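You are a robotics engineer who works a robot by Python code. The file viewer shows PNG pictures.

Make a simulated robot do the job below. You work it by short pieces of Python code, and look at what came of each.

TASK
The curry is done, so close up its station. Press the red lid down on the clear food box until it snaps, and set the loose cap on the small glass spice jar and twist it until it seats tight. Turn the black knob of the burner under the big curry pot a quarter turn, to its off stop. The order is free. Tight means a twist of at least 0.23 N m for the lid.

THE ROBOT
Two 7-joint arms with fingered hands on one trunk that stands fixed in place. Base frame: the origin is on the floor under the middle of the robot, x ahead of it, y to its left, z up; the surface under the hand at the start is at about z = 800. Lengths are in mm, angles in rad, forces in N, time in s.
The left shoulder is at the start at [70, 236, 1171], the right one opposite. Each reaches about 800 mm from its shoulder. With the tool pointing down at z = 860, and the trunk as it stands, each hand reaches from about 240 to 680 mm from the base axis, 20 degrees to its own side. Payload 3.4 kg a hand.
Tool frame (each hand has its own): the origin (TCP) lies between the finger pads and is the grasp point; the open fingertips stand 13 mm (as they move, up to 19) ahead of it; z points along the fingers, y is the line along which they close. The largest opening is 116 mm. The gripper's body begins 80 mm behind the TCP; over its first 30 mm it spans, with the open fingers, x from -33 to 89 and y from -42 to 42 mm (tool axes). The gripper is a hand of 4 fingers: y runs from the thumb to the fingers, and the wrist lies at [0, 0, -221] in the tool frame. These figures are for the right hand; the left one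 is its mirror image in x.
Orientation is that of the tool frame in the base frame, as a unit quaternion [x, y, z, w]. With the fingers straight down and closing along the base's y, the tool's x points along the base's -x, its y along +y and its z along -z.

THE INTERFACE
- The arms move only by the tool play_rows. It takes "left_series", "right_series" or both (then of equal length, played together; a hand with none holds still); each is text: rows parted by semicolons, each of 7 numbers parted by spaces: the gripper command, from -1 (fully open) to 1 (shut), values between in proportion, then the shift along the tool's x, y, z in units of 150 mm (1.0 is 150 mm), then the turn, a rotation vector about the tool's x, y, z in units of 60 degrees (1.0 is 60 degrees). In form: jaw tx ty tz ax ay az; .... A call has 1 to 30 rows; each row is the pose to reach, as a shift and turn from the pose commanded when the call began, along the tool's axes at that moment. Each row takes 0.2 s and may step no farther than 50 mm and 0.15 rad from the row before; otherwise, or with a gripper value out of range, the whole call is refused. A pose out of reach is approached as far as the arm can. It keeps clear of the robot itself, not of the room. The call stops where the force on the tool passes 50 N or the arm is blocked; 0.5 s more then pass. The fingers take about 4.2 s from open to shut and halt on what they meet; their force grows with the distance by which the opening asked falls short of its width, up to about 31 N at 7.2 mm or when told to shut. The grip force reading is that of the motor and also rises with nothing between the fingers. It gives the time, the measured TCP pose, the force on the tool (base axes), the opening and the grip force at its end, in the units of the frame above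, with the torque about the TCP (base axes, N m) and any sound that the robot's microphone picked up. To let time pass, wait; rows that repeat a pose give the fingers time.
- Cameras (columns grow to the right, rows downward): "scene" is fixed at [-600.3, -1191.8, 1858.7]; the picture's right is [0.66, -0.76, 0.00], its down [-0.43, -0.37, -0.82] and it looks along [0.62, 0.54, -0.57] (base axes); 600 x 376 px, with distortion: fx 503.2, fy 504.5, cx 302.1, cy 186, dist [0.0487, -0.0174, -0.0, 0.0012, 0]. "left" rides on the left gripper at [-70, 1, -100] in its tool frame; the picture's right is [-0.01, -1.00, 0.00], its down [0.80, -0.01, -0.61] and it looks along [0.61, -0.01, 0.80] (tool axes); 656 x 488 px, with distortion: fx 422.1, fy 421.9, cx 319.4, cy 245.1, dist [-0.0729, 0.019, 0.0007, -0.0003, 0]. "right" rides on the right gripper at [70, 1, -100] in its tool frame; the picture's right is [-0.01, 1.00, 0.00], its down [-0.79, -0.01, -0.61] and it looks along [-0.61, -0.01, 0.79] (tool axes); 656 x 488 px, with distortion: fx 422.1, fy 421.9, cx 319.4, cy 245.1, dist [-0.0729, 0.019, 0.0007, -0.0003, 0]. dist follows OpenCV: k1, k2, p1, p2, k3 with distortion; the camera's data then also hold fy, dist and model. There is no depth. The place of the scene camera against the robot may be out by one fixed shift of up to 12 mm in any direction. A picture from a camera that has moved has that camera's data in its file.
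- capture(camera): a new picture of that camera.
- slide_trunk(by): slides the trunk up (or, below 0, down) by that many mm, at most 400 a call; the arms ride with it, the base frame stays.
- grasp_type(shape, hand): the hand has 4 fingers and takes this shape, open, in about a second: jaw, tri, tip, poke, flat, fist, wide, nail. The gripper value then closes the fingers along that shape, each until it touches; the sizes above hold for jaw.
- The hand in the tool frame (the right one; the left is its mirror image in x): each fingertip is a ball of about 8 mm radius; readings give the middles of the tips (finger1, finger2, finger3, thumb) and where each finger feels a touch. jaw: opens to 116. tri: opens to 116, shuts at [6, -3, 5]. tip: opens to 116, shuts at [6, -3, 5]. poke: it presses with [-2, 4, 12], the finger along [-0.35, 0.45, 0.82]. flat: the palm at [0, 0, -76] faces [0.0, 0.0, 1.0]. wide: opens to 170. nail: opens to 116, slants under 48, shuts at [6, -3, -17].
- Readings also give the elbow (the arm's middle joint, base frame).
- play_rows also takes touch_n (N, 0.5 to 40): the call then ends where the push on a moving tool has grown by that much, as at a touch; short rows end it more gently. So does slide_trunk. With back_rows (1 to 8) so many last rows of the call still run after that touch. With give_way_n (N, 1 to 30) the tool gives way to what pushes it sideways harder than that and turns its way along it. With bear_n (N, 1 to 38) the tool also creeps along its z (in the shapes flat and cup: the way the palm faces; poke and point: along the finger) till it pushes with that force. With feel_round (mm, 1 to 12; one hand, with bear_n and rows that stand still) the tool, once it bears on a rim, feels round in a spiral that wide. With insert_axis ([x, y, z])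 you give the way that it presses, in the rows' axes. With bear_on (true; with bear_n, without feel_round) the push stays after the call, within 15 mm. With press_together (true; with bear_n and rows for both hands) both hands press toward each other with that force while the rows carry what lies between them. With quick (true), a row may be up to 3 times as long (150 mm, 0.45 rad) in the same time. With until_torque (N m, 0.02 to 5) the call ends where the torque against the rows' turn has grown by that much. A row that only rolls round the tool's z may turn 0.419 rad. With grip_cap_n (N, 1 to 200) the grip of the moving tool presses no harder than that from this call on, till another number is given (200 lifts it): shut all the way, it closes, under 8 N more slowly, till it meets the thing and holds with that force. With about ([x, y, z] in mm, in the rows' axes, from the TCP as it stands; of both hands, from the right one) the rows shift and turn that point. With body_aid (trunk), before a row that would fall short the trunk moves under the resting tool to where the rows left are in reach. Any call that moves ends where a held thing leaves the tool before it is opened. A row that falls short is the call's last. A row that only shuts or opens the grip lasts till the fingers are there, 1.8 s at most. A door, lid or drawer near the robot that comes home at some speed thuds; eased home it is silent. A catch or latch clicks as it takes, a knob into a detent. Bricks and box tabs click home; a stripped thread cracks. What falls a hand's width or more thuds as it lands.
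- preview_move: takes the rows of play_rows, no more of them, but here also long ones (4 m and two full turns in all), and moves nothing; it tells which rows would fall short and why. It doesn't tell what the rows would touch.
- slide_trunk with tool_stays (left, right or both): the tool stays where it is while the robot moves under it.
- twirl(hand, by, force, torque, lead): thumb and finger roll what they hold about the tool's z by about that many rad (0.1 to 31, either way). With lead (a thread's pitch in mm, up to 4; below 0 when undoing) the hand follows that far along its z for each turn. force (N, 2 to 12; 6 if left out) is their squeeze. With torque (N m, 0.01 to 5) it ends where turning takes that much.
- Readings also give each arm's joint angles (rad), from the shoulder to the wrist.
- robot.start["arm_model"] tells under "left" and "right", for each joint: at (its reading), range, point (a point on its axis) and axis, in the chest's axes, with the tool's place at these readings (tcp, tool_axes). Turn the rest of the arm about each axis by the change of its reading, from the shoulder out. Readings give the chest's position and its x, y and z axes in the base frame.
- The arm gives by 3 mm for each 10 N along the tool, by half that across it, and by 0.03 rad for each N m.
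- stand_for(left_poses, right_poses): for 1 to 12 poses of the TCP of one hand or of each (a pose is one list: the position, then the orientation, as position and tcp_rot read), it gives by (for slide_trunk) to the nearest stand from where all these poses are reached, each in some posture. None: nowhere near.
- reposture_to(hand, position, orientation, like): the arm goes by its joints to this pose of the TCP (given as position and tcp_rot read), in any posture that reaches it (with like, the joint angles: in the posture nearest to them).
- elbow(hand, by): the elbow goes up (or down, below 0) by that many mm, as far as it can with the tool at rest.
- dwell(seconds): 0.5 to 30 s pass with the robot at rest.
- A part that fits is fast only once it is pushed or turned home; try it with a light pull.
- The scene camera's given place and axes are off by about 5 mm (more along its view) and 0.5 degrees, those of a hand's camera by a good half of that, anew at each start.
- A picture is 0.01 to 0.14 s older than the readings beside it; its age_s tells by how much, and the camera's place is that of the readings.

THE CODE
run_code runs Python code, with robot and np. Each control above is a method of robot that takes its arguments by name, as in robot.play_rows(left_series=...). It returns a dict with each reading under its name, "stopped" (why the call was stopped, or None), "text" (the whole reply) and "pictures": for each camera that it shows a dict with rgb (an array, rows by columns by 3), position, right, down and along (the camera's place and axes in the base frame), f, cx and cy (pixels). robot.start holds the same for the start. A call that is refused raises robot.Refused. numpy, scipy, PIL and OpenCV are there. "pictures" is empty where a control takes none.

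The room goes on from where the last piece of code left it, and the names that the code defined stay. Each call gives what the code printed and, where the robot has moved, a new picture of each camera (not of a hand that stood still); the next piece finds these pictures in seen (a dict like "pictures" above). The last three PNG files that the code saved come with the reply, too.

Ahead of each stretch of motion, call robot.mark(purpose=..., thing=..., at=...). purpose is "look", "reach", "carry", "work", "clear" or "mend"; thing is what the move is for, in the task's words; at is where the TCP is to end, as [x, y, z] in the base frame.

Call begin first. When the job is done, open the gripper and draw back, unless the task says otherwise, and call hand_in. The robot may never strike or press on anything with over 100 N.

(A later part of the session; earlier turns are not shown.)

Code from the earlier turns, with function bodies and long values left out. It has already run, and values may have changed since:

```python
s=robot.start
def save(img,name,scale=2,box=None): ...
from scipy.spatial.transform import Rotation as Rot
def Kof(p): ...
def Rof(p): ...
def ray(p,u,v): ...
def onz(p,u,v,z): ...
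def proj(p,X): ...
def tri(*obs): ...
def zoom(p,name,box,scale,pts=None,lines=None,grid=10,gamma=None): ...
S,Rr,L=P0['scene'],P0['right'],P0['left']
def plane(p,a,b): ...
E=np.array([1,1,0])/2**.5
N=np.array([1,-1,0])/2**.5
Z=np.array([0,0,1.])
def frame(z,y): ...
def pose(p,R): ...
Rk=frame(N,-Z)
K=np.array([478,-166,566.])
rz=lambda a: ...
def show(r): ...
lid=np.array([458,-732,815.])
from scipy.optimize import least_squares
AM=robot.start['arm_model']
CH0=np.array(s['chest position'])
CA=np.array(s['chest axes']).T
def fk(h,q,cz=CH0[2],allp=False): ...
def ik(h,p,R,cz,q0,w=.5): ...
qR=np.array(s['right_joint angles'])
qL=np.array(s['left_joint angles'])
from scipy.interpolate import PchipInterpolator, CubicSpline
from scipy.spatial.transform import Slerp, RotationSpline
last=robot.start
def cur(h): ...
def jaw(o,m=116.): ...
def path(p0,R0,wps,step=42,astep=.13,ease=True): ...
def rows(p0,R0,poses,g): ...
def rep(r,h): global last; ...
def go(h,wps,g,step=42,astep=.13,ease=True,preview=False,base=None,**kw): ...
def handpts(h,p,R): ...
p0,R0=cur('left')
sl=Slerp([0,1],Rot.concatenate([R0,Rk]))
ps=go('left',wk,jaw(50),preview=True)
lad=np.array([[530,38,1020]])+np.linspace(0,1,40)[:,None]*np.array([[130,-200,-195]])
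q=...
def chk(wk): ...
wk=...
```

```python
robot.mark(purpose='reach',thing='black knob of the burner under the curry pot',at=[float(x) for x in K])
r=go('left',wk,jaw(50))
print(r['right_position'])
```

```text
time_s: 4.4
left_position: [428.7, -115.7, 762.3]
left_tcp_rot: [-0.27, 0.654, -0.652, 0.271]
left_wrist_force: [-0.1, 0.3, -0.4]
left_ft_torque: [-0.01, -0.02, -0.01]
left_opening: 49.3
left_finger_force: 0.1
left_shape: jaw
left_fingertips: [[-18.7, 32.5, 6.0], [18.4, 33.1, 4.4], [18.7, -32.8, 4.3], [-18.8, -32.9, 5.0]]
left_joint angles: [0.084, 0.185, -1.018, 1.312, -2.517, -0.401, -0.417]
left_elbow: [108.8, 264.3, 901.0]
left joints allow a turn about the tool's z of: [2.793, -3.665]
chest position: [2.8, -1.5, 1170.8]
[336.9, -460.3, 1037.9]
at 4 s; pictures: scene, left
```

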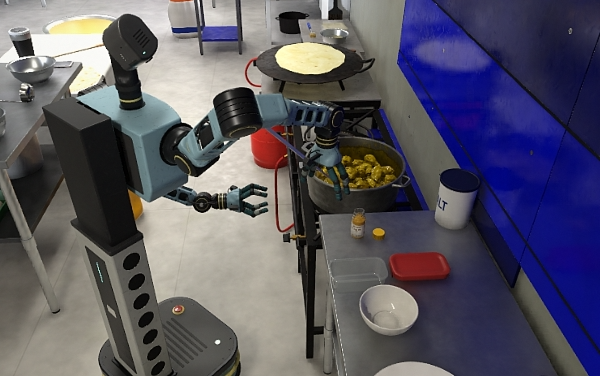

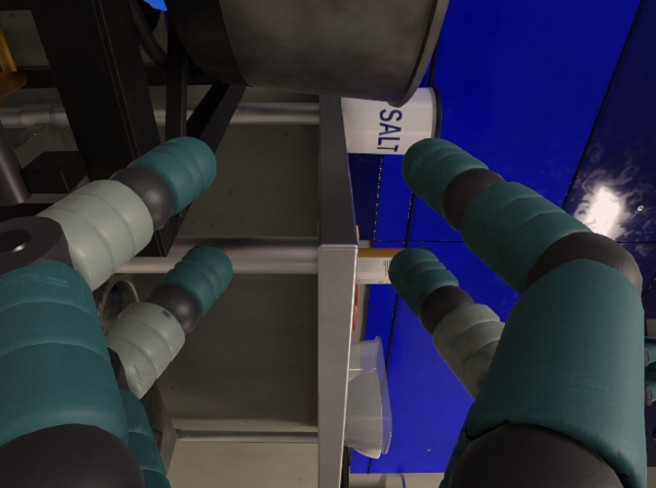

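```python
P1=dict(seen)
r=rep(robot.slide_trunk(by=-196,tool_stays='right'),'both')
zoom(P1['left'],'a.png',(330,215,430,470),4,gamma=.7,grid=20)
```

```text
time_s: 7.9
left_position: [428.5, -114.8, 568.3]
left_tcp_rot: [-0.27, 0.654, -0.652, 0.271]
left_wrist_force: [-0.2, 0.6, -0.2]
left_ft_torque: [0.0, 0.04, -0.02]
left_opening: 49.3
left_finger_force: 0.2
left_shape: jaw
left_fingertips: [[-18.7, 32.5, 6.0], [18.4, 33.1, 4.4], [18.7, -32.8, 4.3], [-18.8, -32.9, 5.0]]
left_joint angles: [0.086, 0.187, -1.018, 1.312, -2.513, -0.403, -0.419]
left_elbow: [105.8, 263.2, 703.9]
right_position: [336.8, -460.1, 1038.0]
right_tcp_rot: [-0.002, 1.0, 0.0, -0.001]
right_wrist_force: [0.1, 0.8, 0.6]
right_ft_torque: [0.0, 0.01, -0.01]
right_opening: 116.2
right_finger_force: 0.1
right_shape: jaw
right_fingertips: [[18.8, 65.5, 5.9], [-19.2, 65.8, 5.2], [-19.1, -66.4, 4.9], [18.9, -66.0, 4.5]]
right_joint angles: [0.237, 2.548, -0.199, 1.569, -0.623, 1.696, 1.401]
right_elbow: [46.3, -392.1, 1197.9]
trunk travel left (down, up): [-482.0, 458.0]
chest position: [1.4, -0.7, 974.0]
chest axes: [[1.0, 0.0, -0.0012], [0.0, 1.0, 0.0013], [0.0012, -0.0013, 1.0]]
at 8 s; pictures: scene, left, a.png
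```

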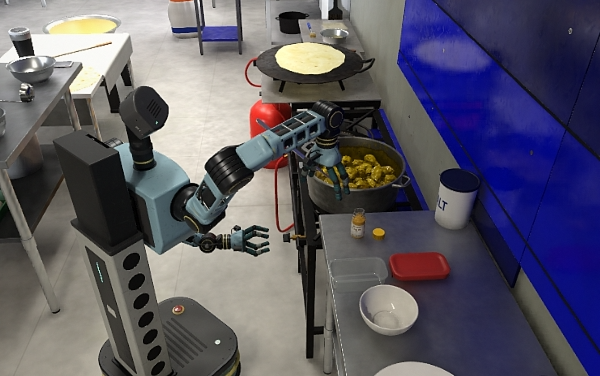

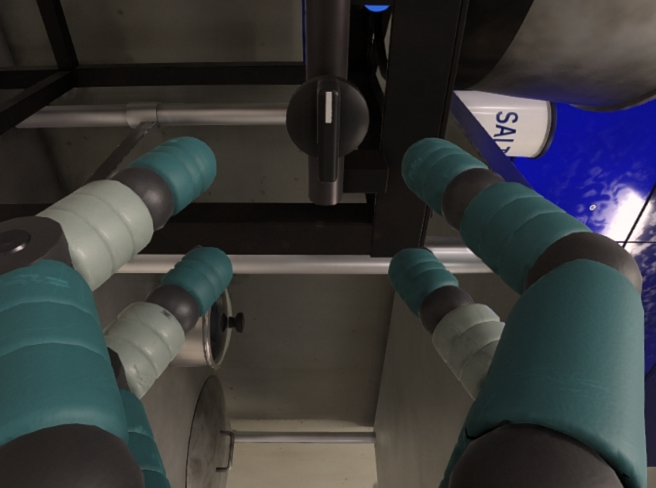

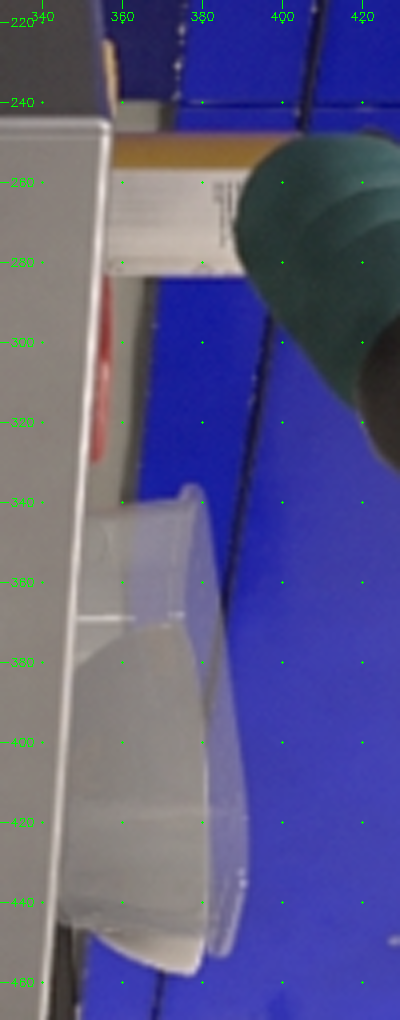

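```python
P2=dict(seen)
zoom(P2['left'],'a.png',(275,65,385,195),7,gamma=.5,pts=[[458.7,-175.6,568.4],[487.5,-146.6,568.9],[492.9,-180.3,567.2]])
print(tri((P1['left'],356.5,244.5),(Rr,437.5,182)),P1['left']['position'])
o,d=ray(P1['left'],356.5,305)
for t in (500,550,600,650,700,750,800): print(o+d*t)
```

```text
(array([ 456. , -352.9,  795.5]), [1.7, 1.7]) [408.    5.4 764.1]
[ 405.277 -492.606  808.626]
[ 405.004 -542.407  813.078]
[ 404.732 -592.207  817.531]
[ 404.46  -642.008  821.984]
[ 404.187 -691.808  826.436]
[ 403.915 -741.609  830.889]
[ 403.643 -791.41   835.341]
at 8 s; pictures: a.png
```

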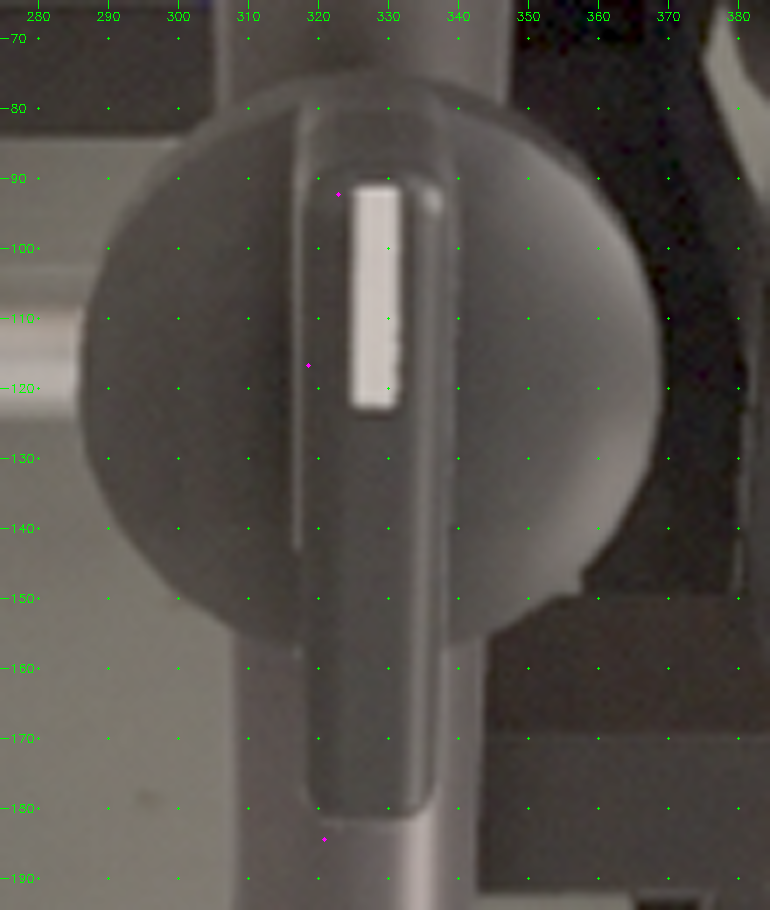

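```python
L2=P2['left']
a=tri((Rr,526.5,105.5),(L,400.5,53.5),(L2,327.3,182));b=tri((Rr,541.3,125.5),(L,383.3,32.3),(L2,328.3,88.5));c=tri((Rr,517,128.3),(L,406.7,28.5),(L2,327.5,114))
print(a,b,c,(a[0]+b[0])/2)
def onpl(p,u,v,P,n):
    o,d=ray(p,u,v);return o+d*((np.array(P)-o)@n)/(d@n)
F=(a[0]+b[0])/2
A=onpl(L2,327.3,181.7,F,N);B=onpl(L2,328.3,89,F,N);print(A,B,(A+B)/2,np.linalg.norm(A-B))
p,R=cur('left');print(R.inv().apply((A+B)/2-p),R.inv().apply(c[0]-p))
for dd in(20,24,27):
    A=onpl(L2,285.7,118,F+dd*N,N);B=onpl(L2,369.3,118,F+dd*N,N);C=onpl(L2,327.5,75,F+dd*N,N);D=onpl(L2,327.5,158,F+dd*N,N)
    print(dd,np.linalg.norm(A-B),np.linalg.norm(C-D),R.inv().apply((C+D)/2-p))
# check of the camera mount with the fingertips
ft=p+R.apply(last['left_fingertips'])
def circ(c,r,n=Z,k=48):
    n=np.array(n,float);n/=np.linalg.norm(n);a=np.cross(n,[.3,.5,.1]);a/=np.linalg.norm(a);b=np.cross(n,a);t=np.linspace(0,2*np.pi,k)[:,None]
    return np.array(c)+r*(np.cos(t)*a+np.sin(t)*b)
zoom(L2,'a.png',(130,120,490,320),4,grid=20,lines=[circ(f,8,f-L2['position']) for f in ft])
```

```text
(array([ 459.1, -175.6,  570.5]), [1.4, 1.1, 1.1]) (array([ 487.9, -146.5,  570.4]), [1.2, 0.5, 1.2]) (array([ 493.2, -180.3,  570.3]), [1.8, 0.6, 1.5]) [ 473.5  -161.05  570.45]
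[ 459.763 -174.787  571.261] [ 488.575 -145.975  571.011] [ 474.169 -160.381  571.136] 40.747599618263926
[-0.066 -2.969 64.517] [ 0.565 -2.192 92.061]
20 37.76747513051849 38.79798068375971 [-0.975 -3.126 84.517]
24 38.58249676491967 39.63524061493243 [ 0.521 -3.21  88.517]
27 39.193762990720636 40.26318556331193 [ 1.643 -3.273 91.517]
at 8 s; pictures: a.png
```

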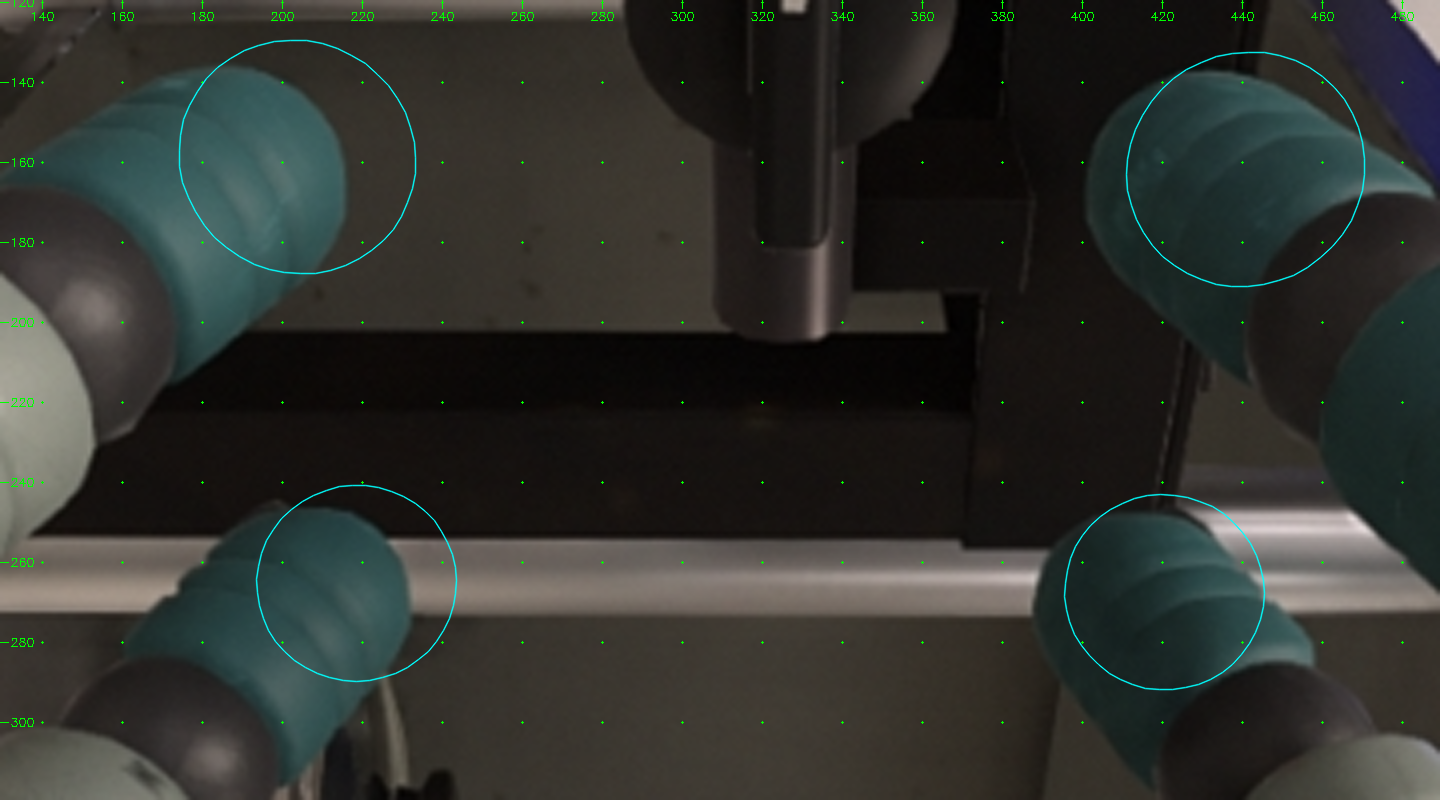

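```python
Kg=p+R.apply([-.7,-5.5,67.5]);print(Kg)
robot.mark(purpose='reach',thing='black knob of the burner under the curry pot',at=[float(x) for x in Kg])
r=go('left',[(Kg,Rk)],jaw(26),step=15)
```

```text
[ 476.726 -162.05   573.662]
time_s: 9.7
left_position: [470.1, -155.0, 571.5]
left_tcp_rot: [0.266, -0.654, 0.654, -0.269]
left_wrist_force: [-14.6, 14.7, -3.1]
left_ft_torque: [-0.06, -0.14, -0.32]
left_opening: 26.0
left_finger_force: 0.1
left_shape: jaw
left_fingertips: [[-19.3, 20.6, 4.4], [19.3, 21.3, 5.1], [19.1, -8.1, -1.0], [-18.9, -20.9, 4.3]]
left_touch: [-, -, [15.8, -7.9, 8.6], -]
left_joint angles: [0.274, 0.031, -1.1, 1.054, -2.435, -0.438, -0.394]
left_elbow: [155.7, 220.3, 716.8]
left joints allow a turn about the tool's z of: [2.793, -3.665]
chest position: [-0.4, 1.0, 975.4]
at 10 s; pictures: scene, left
```

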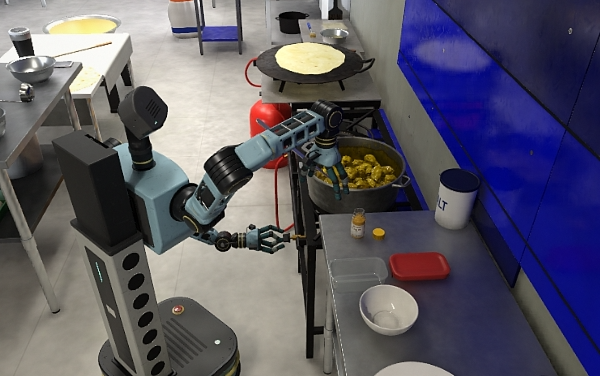

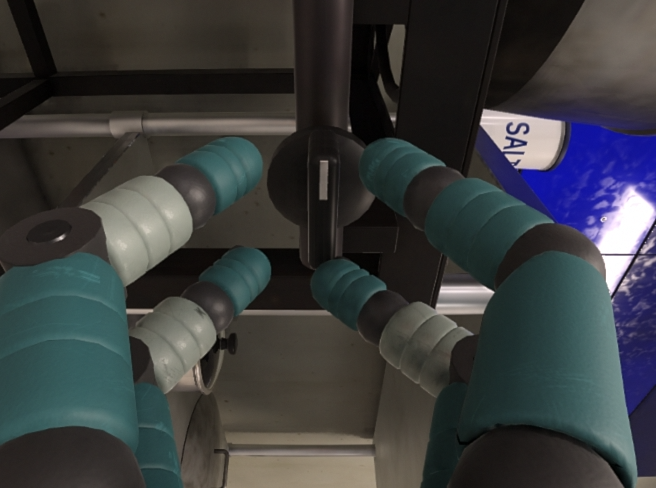

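```python
P3=dict(seen)
def rel(h,lst,**kw):
    txt='; '.join(' '.join('%.5f'%x for x in [l[0],*(np.array(l[1],float)/150),*(np.array(l[2] if len(l)>2 else [0,0,0],float)/(np.pi/3))]) for l in lst)
    return rep(robot.play_rows(**{h+'_series':txt},**kw),h)
fl=lambda v:[float(x) for x in v]
robot.mark(purpose='mend',thing='black knob of the burner under the curry pot',at=fl(Kg-18*N))
r=rel('left',[(jaw(26),[0,0,-7]),(jaw(40),[0,-1,-14]),(jaw(40),[0,-2,-18]),(jaw(40),[0,-2,-18])])
```

```text
time_s: 11.0
left_position: [463.1, -148.7, 575.5]
left_tcp_rot: [-0.27, 0.653, -0.653, 0.273]
left_wrist_force: [0.2, 0.3, -0.2]
left_ft_torque: [-0.06, 0.0, -0.01]
left_opening: 39.8
left_finger_force: 0.1
left_shape: jaw
left_fingertips: [[-18.4, 27.5, 4.6], [18.8, 28.6, 4.9], [18.8, -28.1, 5.1], [-18.9, -28.2, 4.2]]
left_joint angles: [0.223, 0.065, -1.068, 1.14, -2.424, -0.41, -0.443]
left_elbow: [145.8, 227.2, 712.6]
left joints allow a turn about the tool's z of: [2.793, -3.665]
chest position: [1.5, -1.7, 975.4]
at 11 s; pictures: scene, left
```

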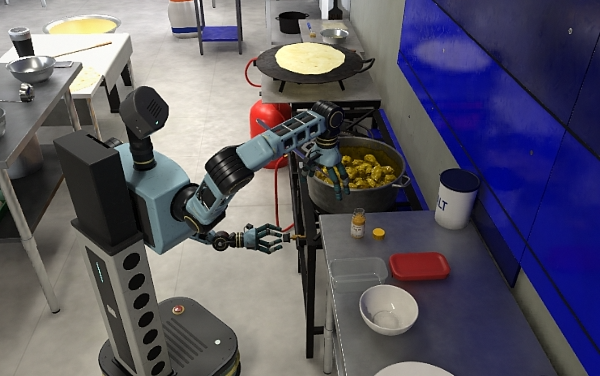

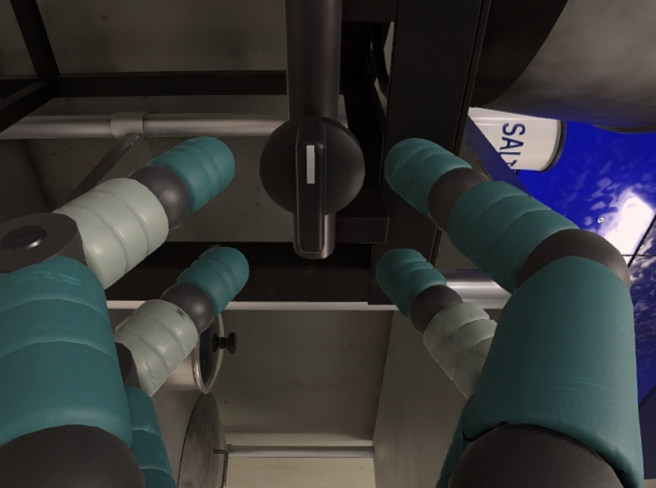

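```python
P4=dict(seen);L4=P4['left']
zoom(L4,'a.png',(250,105,380,275),6,gamma=.5,pts=[[459.8,-174.8,571.2],[488.6,-146,571]])
p,R=cur('left')
print(R.inv().apply(np.array([[459.8,-174.8,571.2],[488.6,-146,571]])-p))
```

```text
[[ 20.849   4.245  16.06 ]
 [-19.88    4.604  16.168]]
at 11 s; pictures: a.png
```

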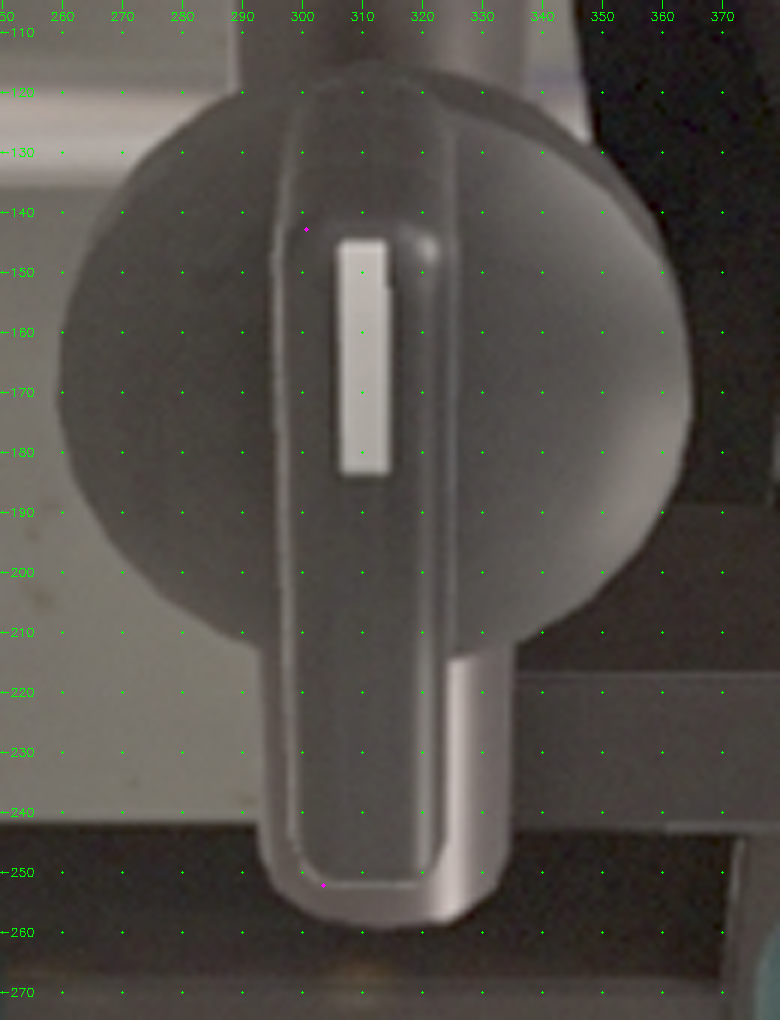

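```python
robot.mark(purpose='reach',thing='black knob of the burner under the curry pot',at=fl(p+20*N))
r=rel('left',[(jaw(40),[0,0,z]) for z in(5,10,15,20)],touch_n=5)
print(r['stopped'])
if not r['stopped'] and np.linalg.norm(r['left_wrist_force'])<3:
    r=rel('left',[(1,[0,0,0])]*2,grip_cap_n=18)
```

```text
time_s: 12.4
left_position: [477.1, -164.7, 576.1]
left_tcp_rot: [0.27, -0.653, 0.653, -0.273]
left_wrist_force: [-0.4, -0.1, 0.4]
left_ft_torque: [-0.01, -0.02, -0.04]
left_opening: 39.8
left_finger_force: 0.2
left_shape: jaw
left_fingertips: [[-18.4, 27.5, 4.6], [18.8, 28.6, 4.9], [18.8, -28.1, 5.1], [-18.9, -28.2, 4.2]]
left_joint angles: [0.281, 0.003, -1.087, 1.038, -2.423, -0.429, -0.415]
left_elbow: [160.4, 213.0, 714.5]
left joints allow a turn about the tool's z of: [2.793, -3.665]
chest position: [1.6, -1.8, 975.3]
None
time_s: 14.6
left_position: [477.6, -165.1, 575.9]
left_tcp_rot: [-0.27, 0.654, -0.653, 0.271]
left_wrist_force: [1.7, -0.7, 0.5]
left_mean force: [0.19, 0.03, 0.12]
left_ft_torque: [0.05, 0.03, -0.04]
left_opening: 6.1
left_finger_force: 17.5
left_shape: jaw
left_fingertips: [[-19.0, 10.1, 3.6], [19.1, 8.6, 5.4], [18.2, -8.9, 4.2], [-18.4, -9.7, 3.5]]
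left_touch: [[-19.4, 4.2, 3.6], [18.9, 5.3, 5.2], [18.8, -3.4, 3.8], [-17.8, -3.9, 4.1]]
left_joint angles: [0.283, 0.003, -1.087, 1.038, -2.423, -0.428, -0.415]
left_elbow: [159.7, 208.1, 716.0]
left joints allow a turn about the tool's z of: [2.793, -3.665]
chest position: [1.9, -2.0, 975.3]
at 15 s; pictures: scene, left
```

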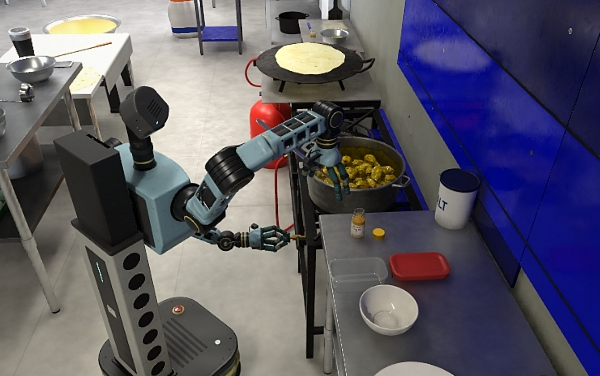

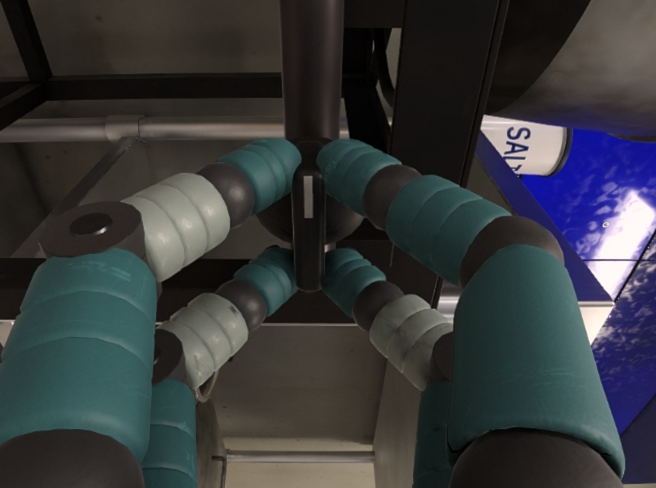

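```python
pk0,Rk0=cur('left')
robot.mark(purpose='work',thing='black knob of the burner under the curry pot',at=fl(pk0))
ang=np.cumsum([.03,.05,.07]+[.1]*12+[.07,.05,.04,.04,.04,.04,.04,.04])
r=rel('left',[(1,[0,0,0],[0,0,a]) for a in ang],until_torque=.4,about=[0,.5,0])
p,R=cur('left');print(r['stopped'],(Rk0.inv()*R).as_rotvec(),R.inv().apply(r['left_ft_torque']))
```

```text
time_s: 19.9
left_position: [477.2, -164.2, 573.9]
left_tcp_rot: [0.3, 0.641, -0.242, 0.664]
left_wrist_force: [0.2, -0.6, 0.8]
left_ft_torque: [-0.15, 0.15, 0.02]
left_opening: 5.6
left_finger_force: 18.6
left_shape: jaw
left_fingertips: [[-18.9, 10.8, 5.3], [18.8, 8.4, 3.8], [18.5, -11.6, 4.7], [-18.9, -8.9, 3.3]]
left_touch: [[-19.5, 5.4, 5.1], [18.0, 2.7, 4.6], [18.9, -6.3, 4.3], [-18.2, -3.1, 3.1]]
left_joint angles: [0.276, -0.002, -1.073, 1.037, -2.457, -0.422, -2.051]
left_elbow: [158.6, 210.2, 713.8]
left joints allow a turn about the tool's z of: [1.047, -5.236]
chest position: [1.7, -1.9, 975.4]
stopped in row 23 (left hand): the torque grew by the amount asked; the commanded pose is now the measured one
stopped in row 23 (left hand): the torque grew by the amount asked; the commanded pose is now the measured one [0.001 0.002 1.657] [-0.02   0.001 -0.212]
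at 20 s; pictures: scene, left
```

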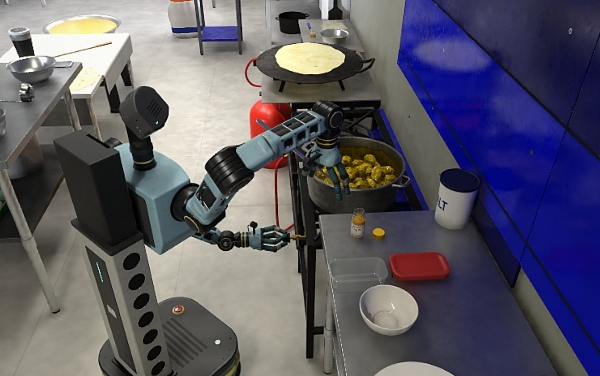

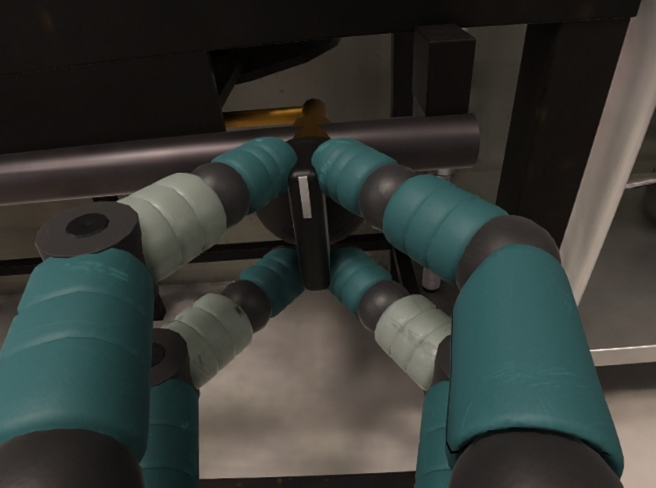

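```python
robot.mark(purpose='clear',thing='black knob of the burner under the curry pot',at=fl(p-100*N))
r=rel('left',[(jaw(44),[0,0,z]) for z in(0,-10,-32,-62,-88,-100)])
```

```text
time_s: 22.5
left_position: [406.1, -93.2, 575.2]
left_tcp_rot: [0.302, 0.64, -0.238, 0.665]
left_wrist_force: [-0.2, 1.0, -0.4]
left_ft_torque: [-0.01, -0.01, -0.03]
left_opening: 43.9
left_finger_force: 0.1
left_shape: jaw
left_fingertips: [[-18.5, 29.7, 4.9], [18.5, 30.3, 5.2], [19.0, -30.5, 5.4], [-18.4, -30.4, 4.7]]
left_joint angles: [0.026, 0.286, -1.026, 1.447, -2.447, -0.4, -2.149]
left_elbow: [96.6, 289.8, 709.5]
left joints allow a turn about the tool's z of: [1.047, -5.411]
chest position: [1.3, -1.5, 975.4]
at 22 s; pictures: scene, left
```

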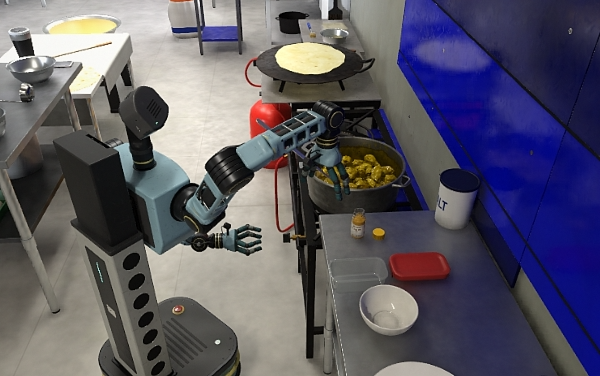

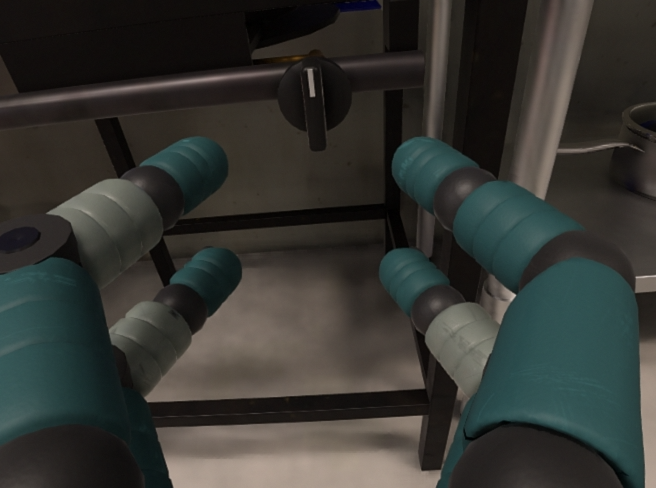

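```python
P5=dict(seen);L5=P5['left']
c=onpl(L5,314,108,F,N)
zoom(L5,'a.png',(260,40,370,170),6,gamma=.5,lines=[np.array([c-25*Z,c+25*Z])])
r=robot.capture(camera='right');R5=r['pictures']['right']
p,R=cur('right');ft=p+R.apply(last['right_fingertips'])
zoom(R5,'b.png',(20,110,180,310),5,grid=20,lines=[circ(f,7.3,f-R5['position']) for f in ft],gamma=.7)
zoom(R5,'c.png',(470,110,630,310),5,grid=20,lines=[circ(f,7.3,f-R5['position']) for f in ft],gamma=.7)
```

```text
at 22 s; pictures: a.png, b.png, c.png
```

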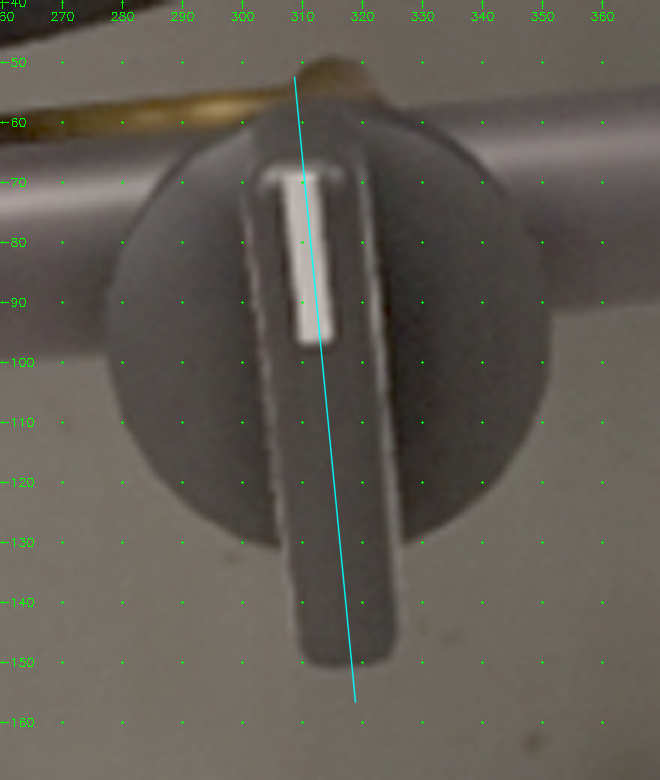

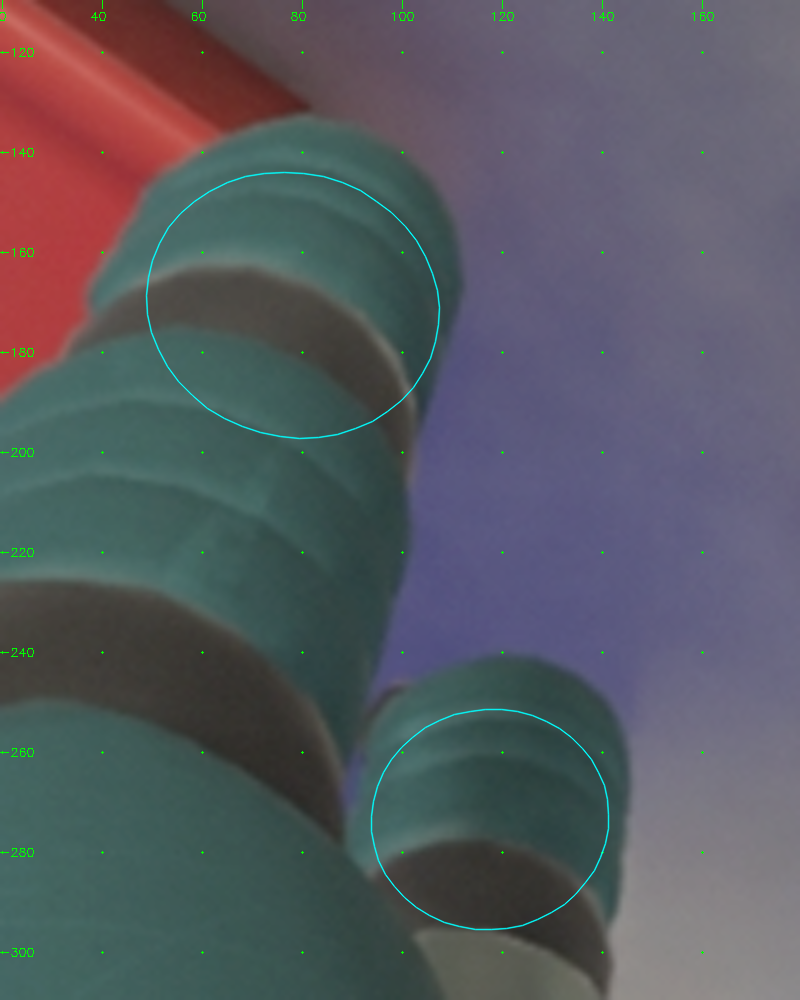

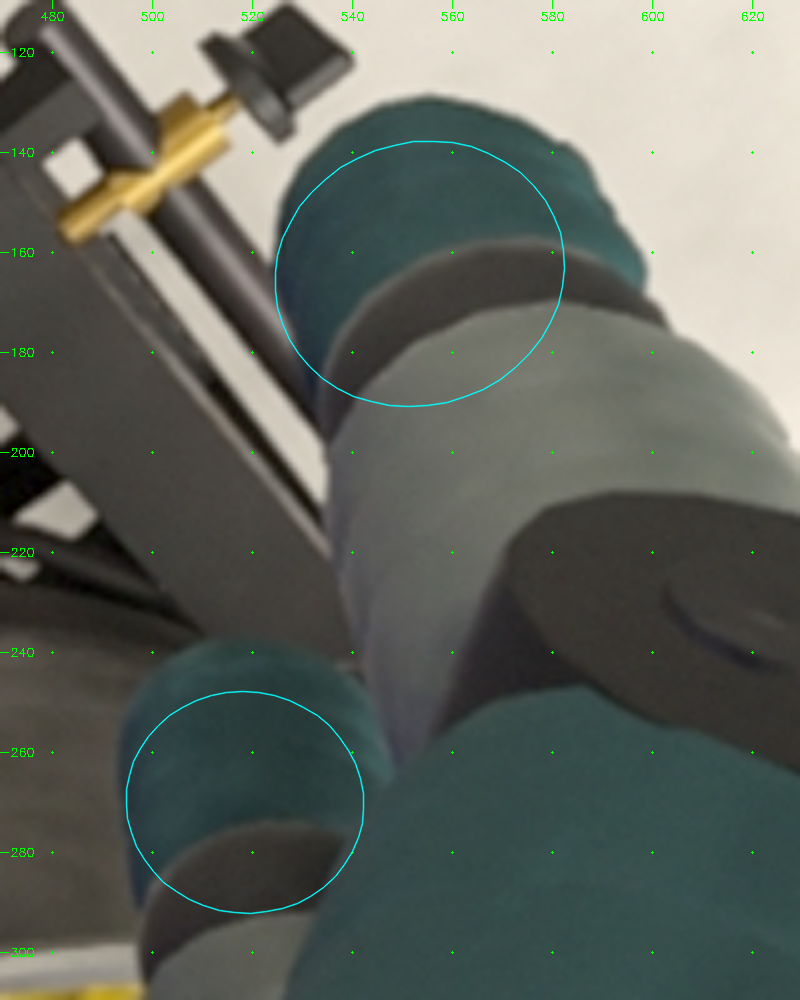

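```python
def down(az):  # tool straight down, its x at this azimuth (deg)
    a=np.radians(az);x=np.array([np.cos(a),np.sin(a),0]);return frame(-Z,np.cross(-Z,x))
cap=onz(Rr,208.3-1,230+4,817);jar=onz(Rr,249.7-1,248.5+4,900);print(cap,jar)
w=[([cap[0]+1,cap[1]-1,932],down(-51))]
ps=go('right',w,jaw(50),preview=True)
q=np.array(last['right_joint angles'])
for p,R in ps[::3]+ps[-1:]:
    q,e=ik('right',p,R,975,q);print(p.round(),q.round(2),e)
robot.mark(purpose='reach',thing='loose cap of the spice jar',at=fl([cap[0],cap[1],815]))
r=go('right',w,jaw(50))
```

```text
[ 495.609 -567.153  817.   ] [ 452.678 -512.37   900.   ]
18 rows: every row is in reach
right fingertips at the last pose, as now bent (base frame): [[455.0, -623.0, 928.0], [431.0, -593.0, 928.0], [533.0, -510.0, 928.0], [557.0, -540.0, 928.0]]
[ 343. -465. 1034.] [ 0.21  2.52 -0.18  1.54 -0.64  1.69  1.34] 0.0
[ 370. -483. 1016.] [ 0.1   2.42 -0.1   1.45 -0.73  1.69  0.97] 0.0
[ 398. -502.  997.] [-0.05  2.35 -0.    1.34 -0.8   1.68  0.55] 0.0
[ 427. -522.  978.] [-0.23  2.31  0.1   1.19 -0.84  1.67  0.09] 0.0
[ 456. -541.  959.] [-0.44  2.3   0.21  1.   -0.85  1.67 -0.39] 0.0
[ 485. -560.  940.] [-0.7   2.34  0.32  0.73 -0.82  1.68 -0.91] 0.0
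[ 497. -568.  932.] [-0.83  2.38  0.38  0.56 -0.79  1.7  -1.14] 0.0
time_s: 27.5
right_position: [493.3, -568.0, 933.9]
right_tcp_rot: [0.902, -0.433, -0.002, 0.001]
right_wrist_force: [-0.3, 1.1, 0.1]
right_ft_torque: [0.02, 0.02, 0.02]
right_opening: 49.6
right_finger_force: 0.0
right_shape: jaw
right_fingertips: [[19.7, 32.7, 5.3], [-19.1, 33.5, 5.5], [-19.7, -33.0, 4.4], [18.7, -33.1, 3.8]]
right_joint angles: [-0.785, 2.34, 0.433, 0.639, -0.873, 1.71, -1.096]
right_elbow: [229.0, -424.7, 1096.2]
right joints allow a turn about the tool's z of: [4.189, -1.92]
chest position: [2.4, -2.2, 974.9]
at 27 s; pictures: scene, right
```

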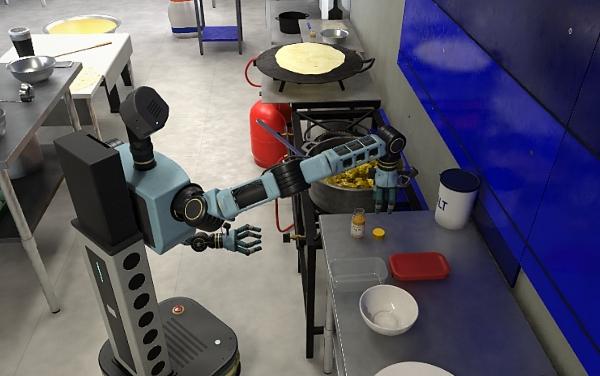

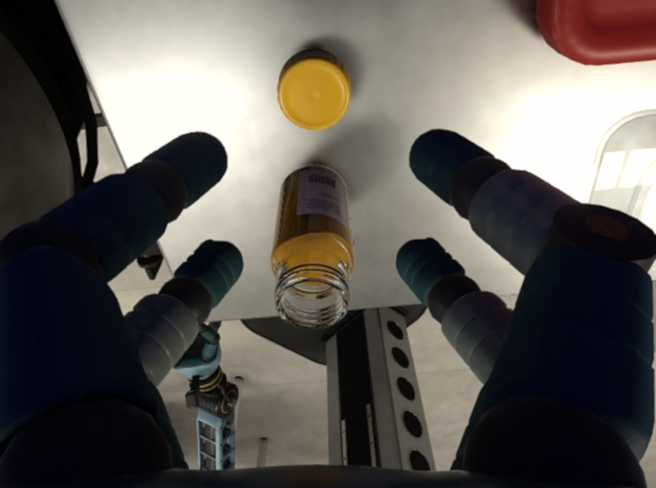

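```python
P6=dict(seen);R6=P6['right']
zoom(R6,'a.png',(265,40,365,140),9)
zoom(R6,'b.png',(260,225,365,335),9,gamma=.7)
print(R6['position'],R6['along'])
p,R=cur('right');ft=p+R.apply(last['right_fingertips'])
zoom(R6,'c.png',(130,120,490,320),4,grid=20,lines=[circ(f,7.6,f-R6['position']) for f in ft])
```

```text
[ 536.8 -622.4 1032.8] [-0.378  0.478 -0.793]
at 27 s; pictures: a.png, b.png, c.png
```

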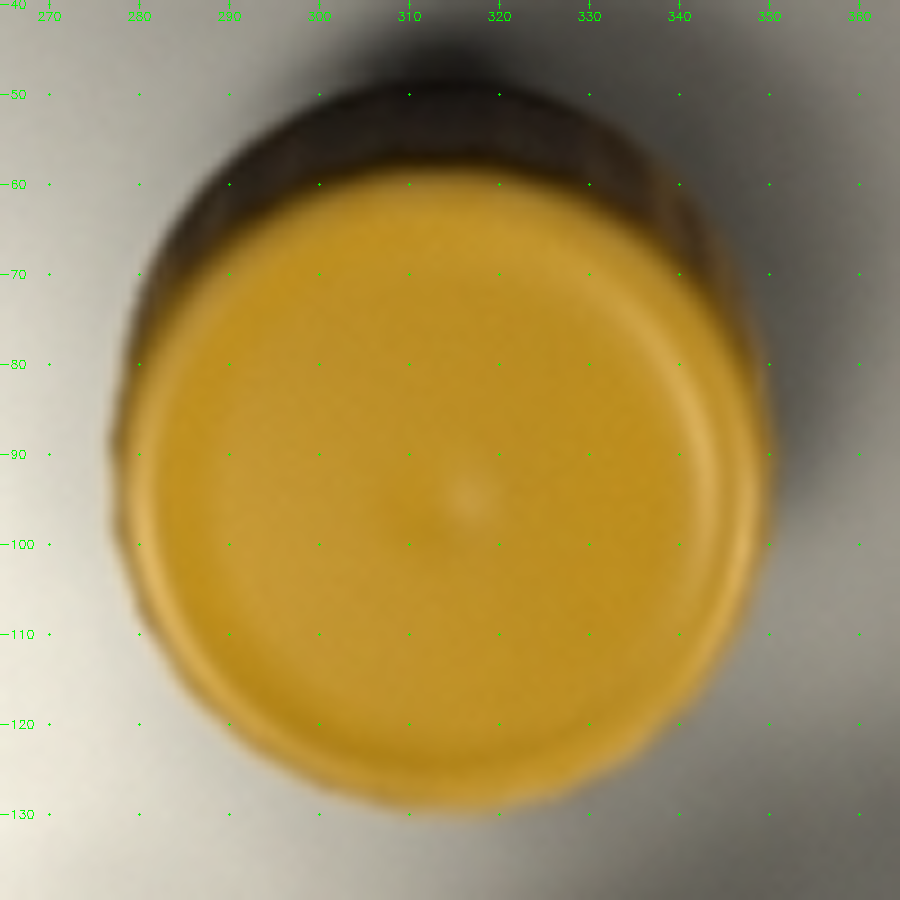

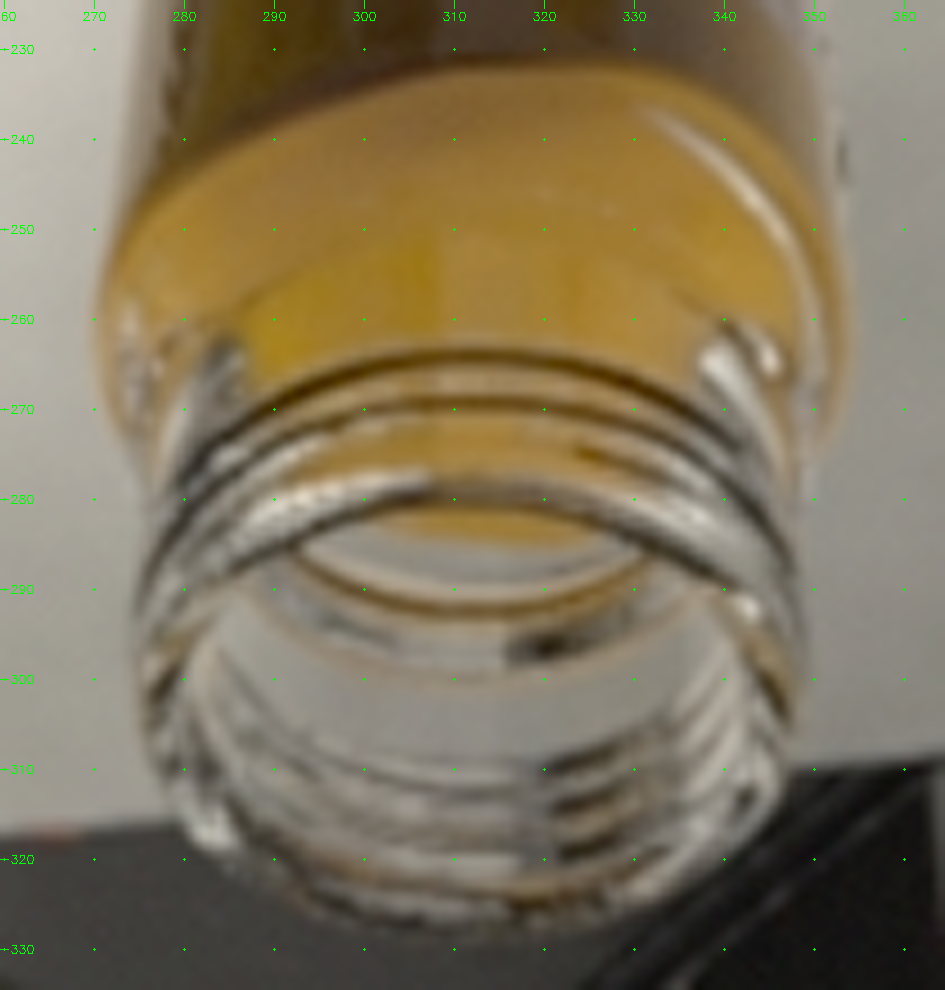

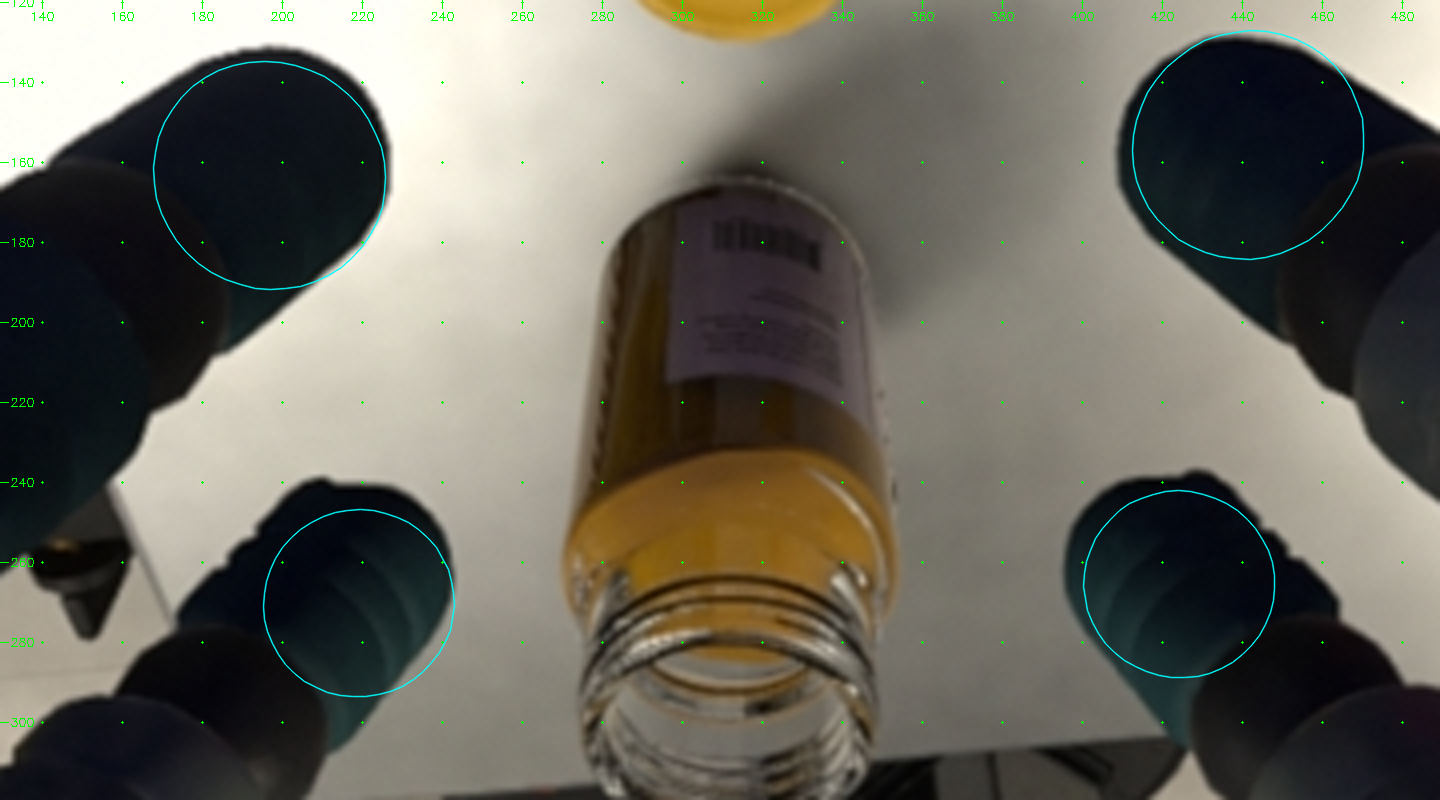

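```python
for du,dv in[(0,0),(1,3)]:
    cap,e=tri((Rr,208.3+du,230+dv),(R6,313.8+du,95.5+dv));jar,e2=tri((Rr,249.7+du,249+dv),(R6,311.5+du,303.5+dv));print(cap,e,jar,e2)
cap,e=tri((Rr,208.3,230),(R6,313.8,95.5));jar,e2=tri((Rr,249.7,249),(R6,311.5,303.5))
c6=onz(R6,313.8,95.5,cap[2]);j6=onz(R6,311.5,303.5,jar[2]);print(c6,j6)
def ls(c,j): return [circ(c-1*Z,18.8),circ([c[0],c[1],800],18.8),circ(j,16),circ([j[0],j[1],801],21)]
zoom(R6,'a.png',(250,40,380,340),4,lines=ls(c6,j6),grid=20)
zoom(Rr,'b.png',(170,145,310,285),6,lines=ls(onz(Rr,208.3,230,cap[2]),onz(Rr,249.7,249,jar[2])),grid=20)
```

```text
[ 494.5 -566.1  812.8] [0.9, 0.9] [ 453.2 -511.8  895.8] [0.6, 0.6]
[ 494.5 -565.3  816.8] [0.2, 0.2] [ 453.5 -511.5  898.1] [0.3, 0.3]
[ 495.019 -565.26   812.8  ] [ 453.478 -511.086  895.8  ]
at 27 s; pictures: a.png, b.png
```

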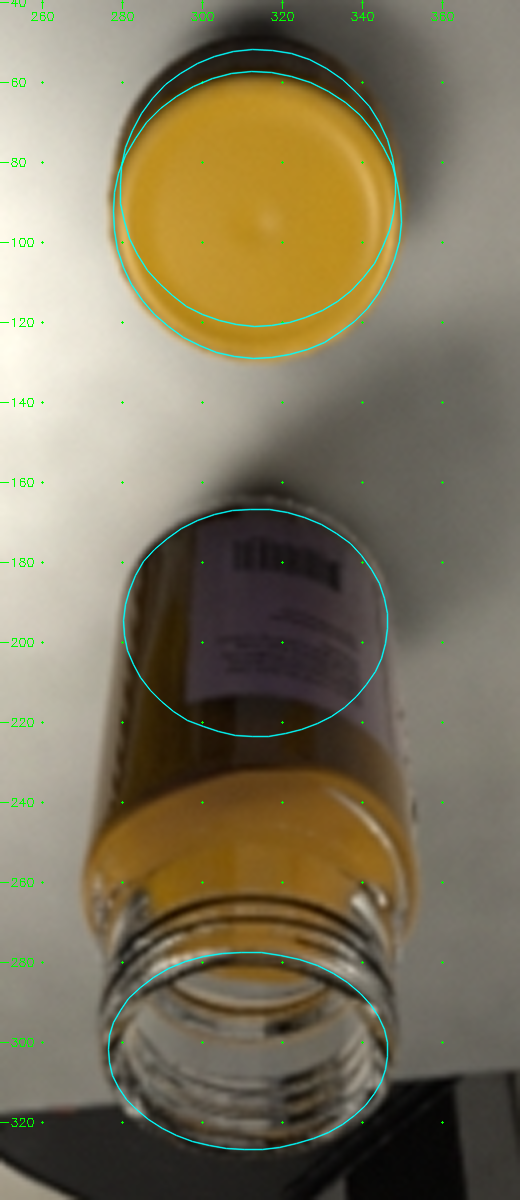

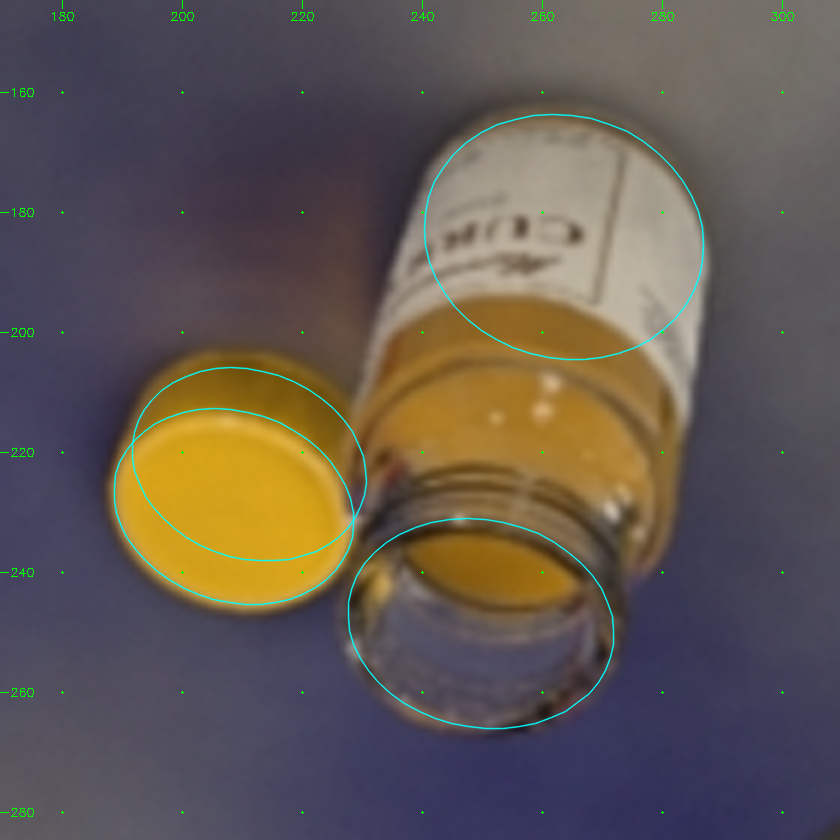

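```python
cap=np.array([494.5,-565.3,816.8]);jar=np.array([453.5,-511.5,898.1])
robot.mark(purpose='reach',thing='loose cap of the spice jar',at=fl([cap[0],cap[1],816]))
r=go('right',[([cap[0],cap[1],816],down(-52))],jaw(50),step=26)
```

```text
time_s: 29.2
right_position: [496.1, -563.8, 816.0]
right_tcp_rot: [0.9, -0.436, 0.002, 0.0]
right_wrist_force: [0.0, 0.7, -0.4]
right_ft_torque: [0.01, -0.04, 0.03]
right_opening: 49.6
right_finger_force: 0.1
right_shape: jaw
right_fingertips: [[19.7, 32.7, 5.3], [-19.1, 33.5, 5.5], [-19.7, -33.0, 4.4], [18.7, -33.1, 3.8]]
right_joint angles: [-0.817, 2.199, 0.368, 0.958, -0.911, 1.401, -0.967]
right_elbow: [211.1, -449.8, 1071.1]
right joints allow a turn about the tool's z of: [4.189, -2.094]
chest position: [2.4, -2.3, 974.9]
at 29 s; pictures: scene, right
```

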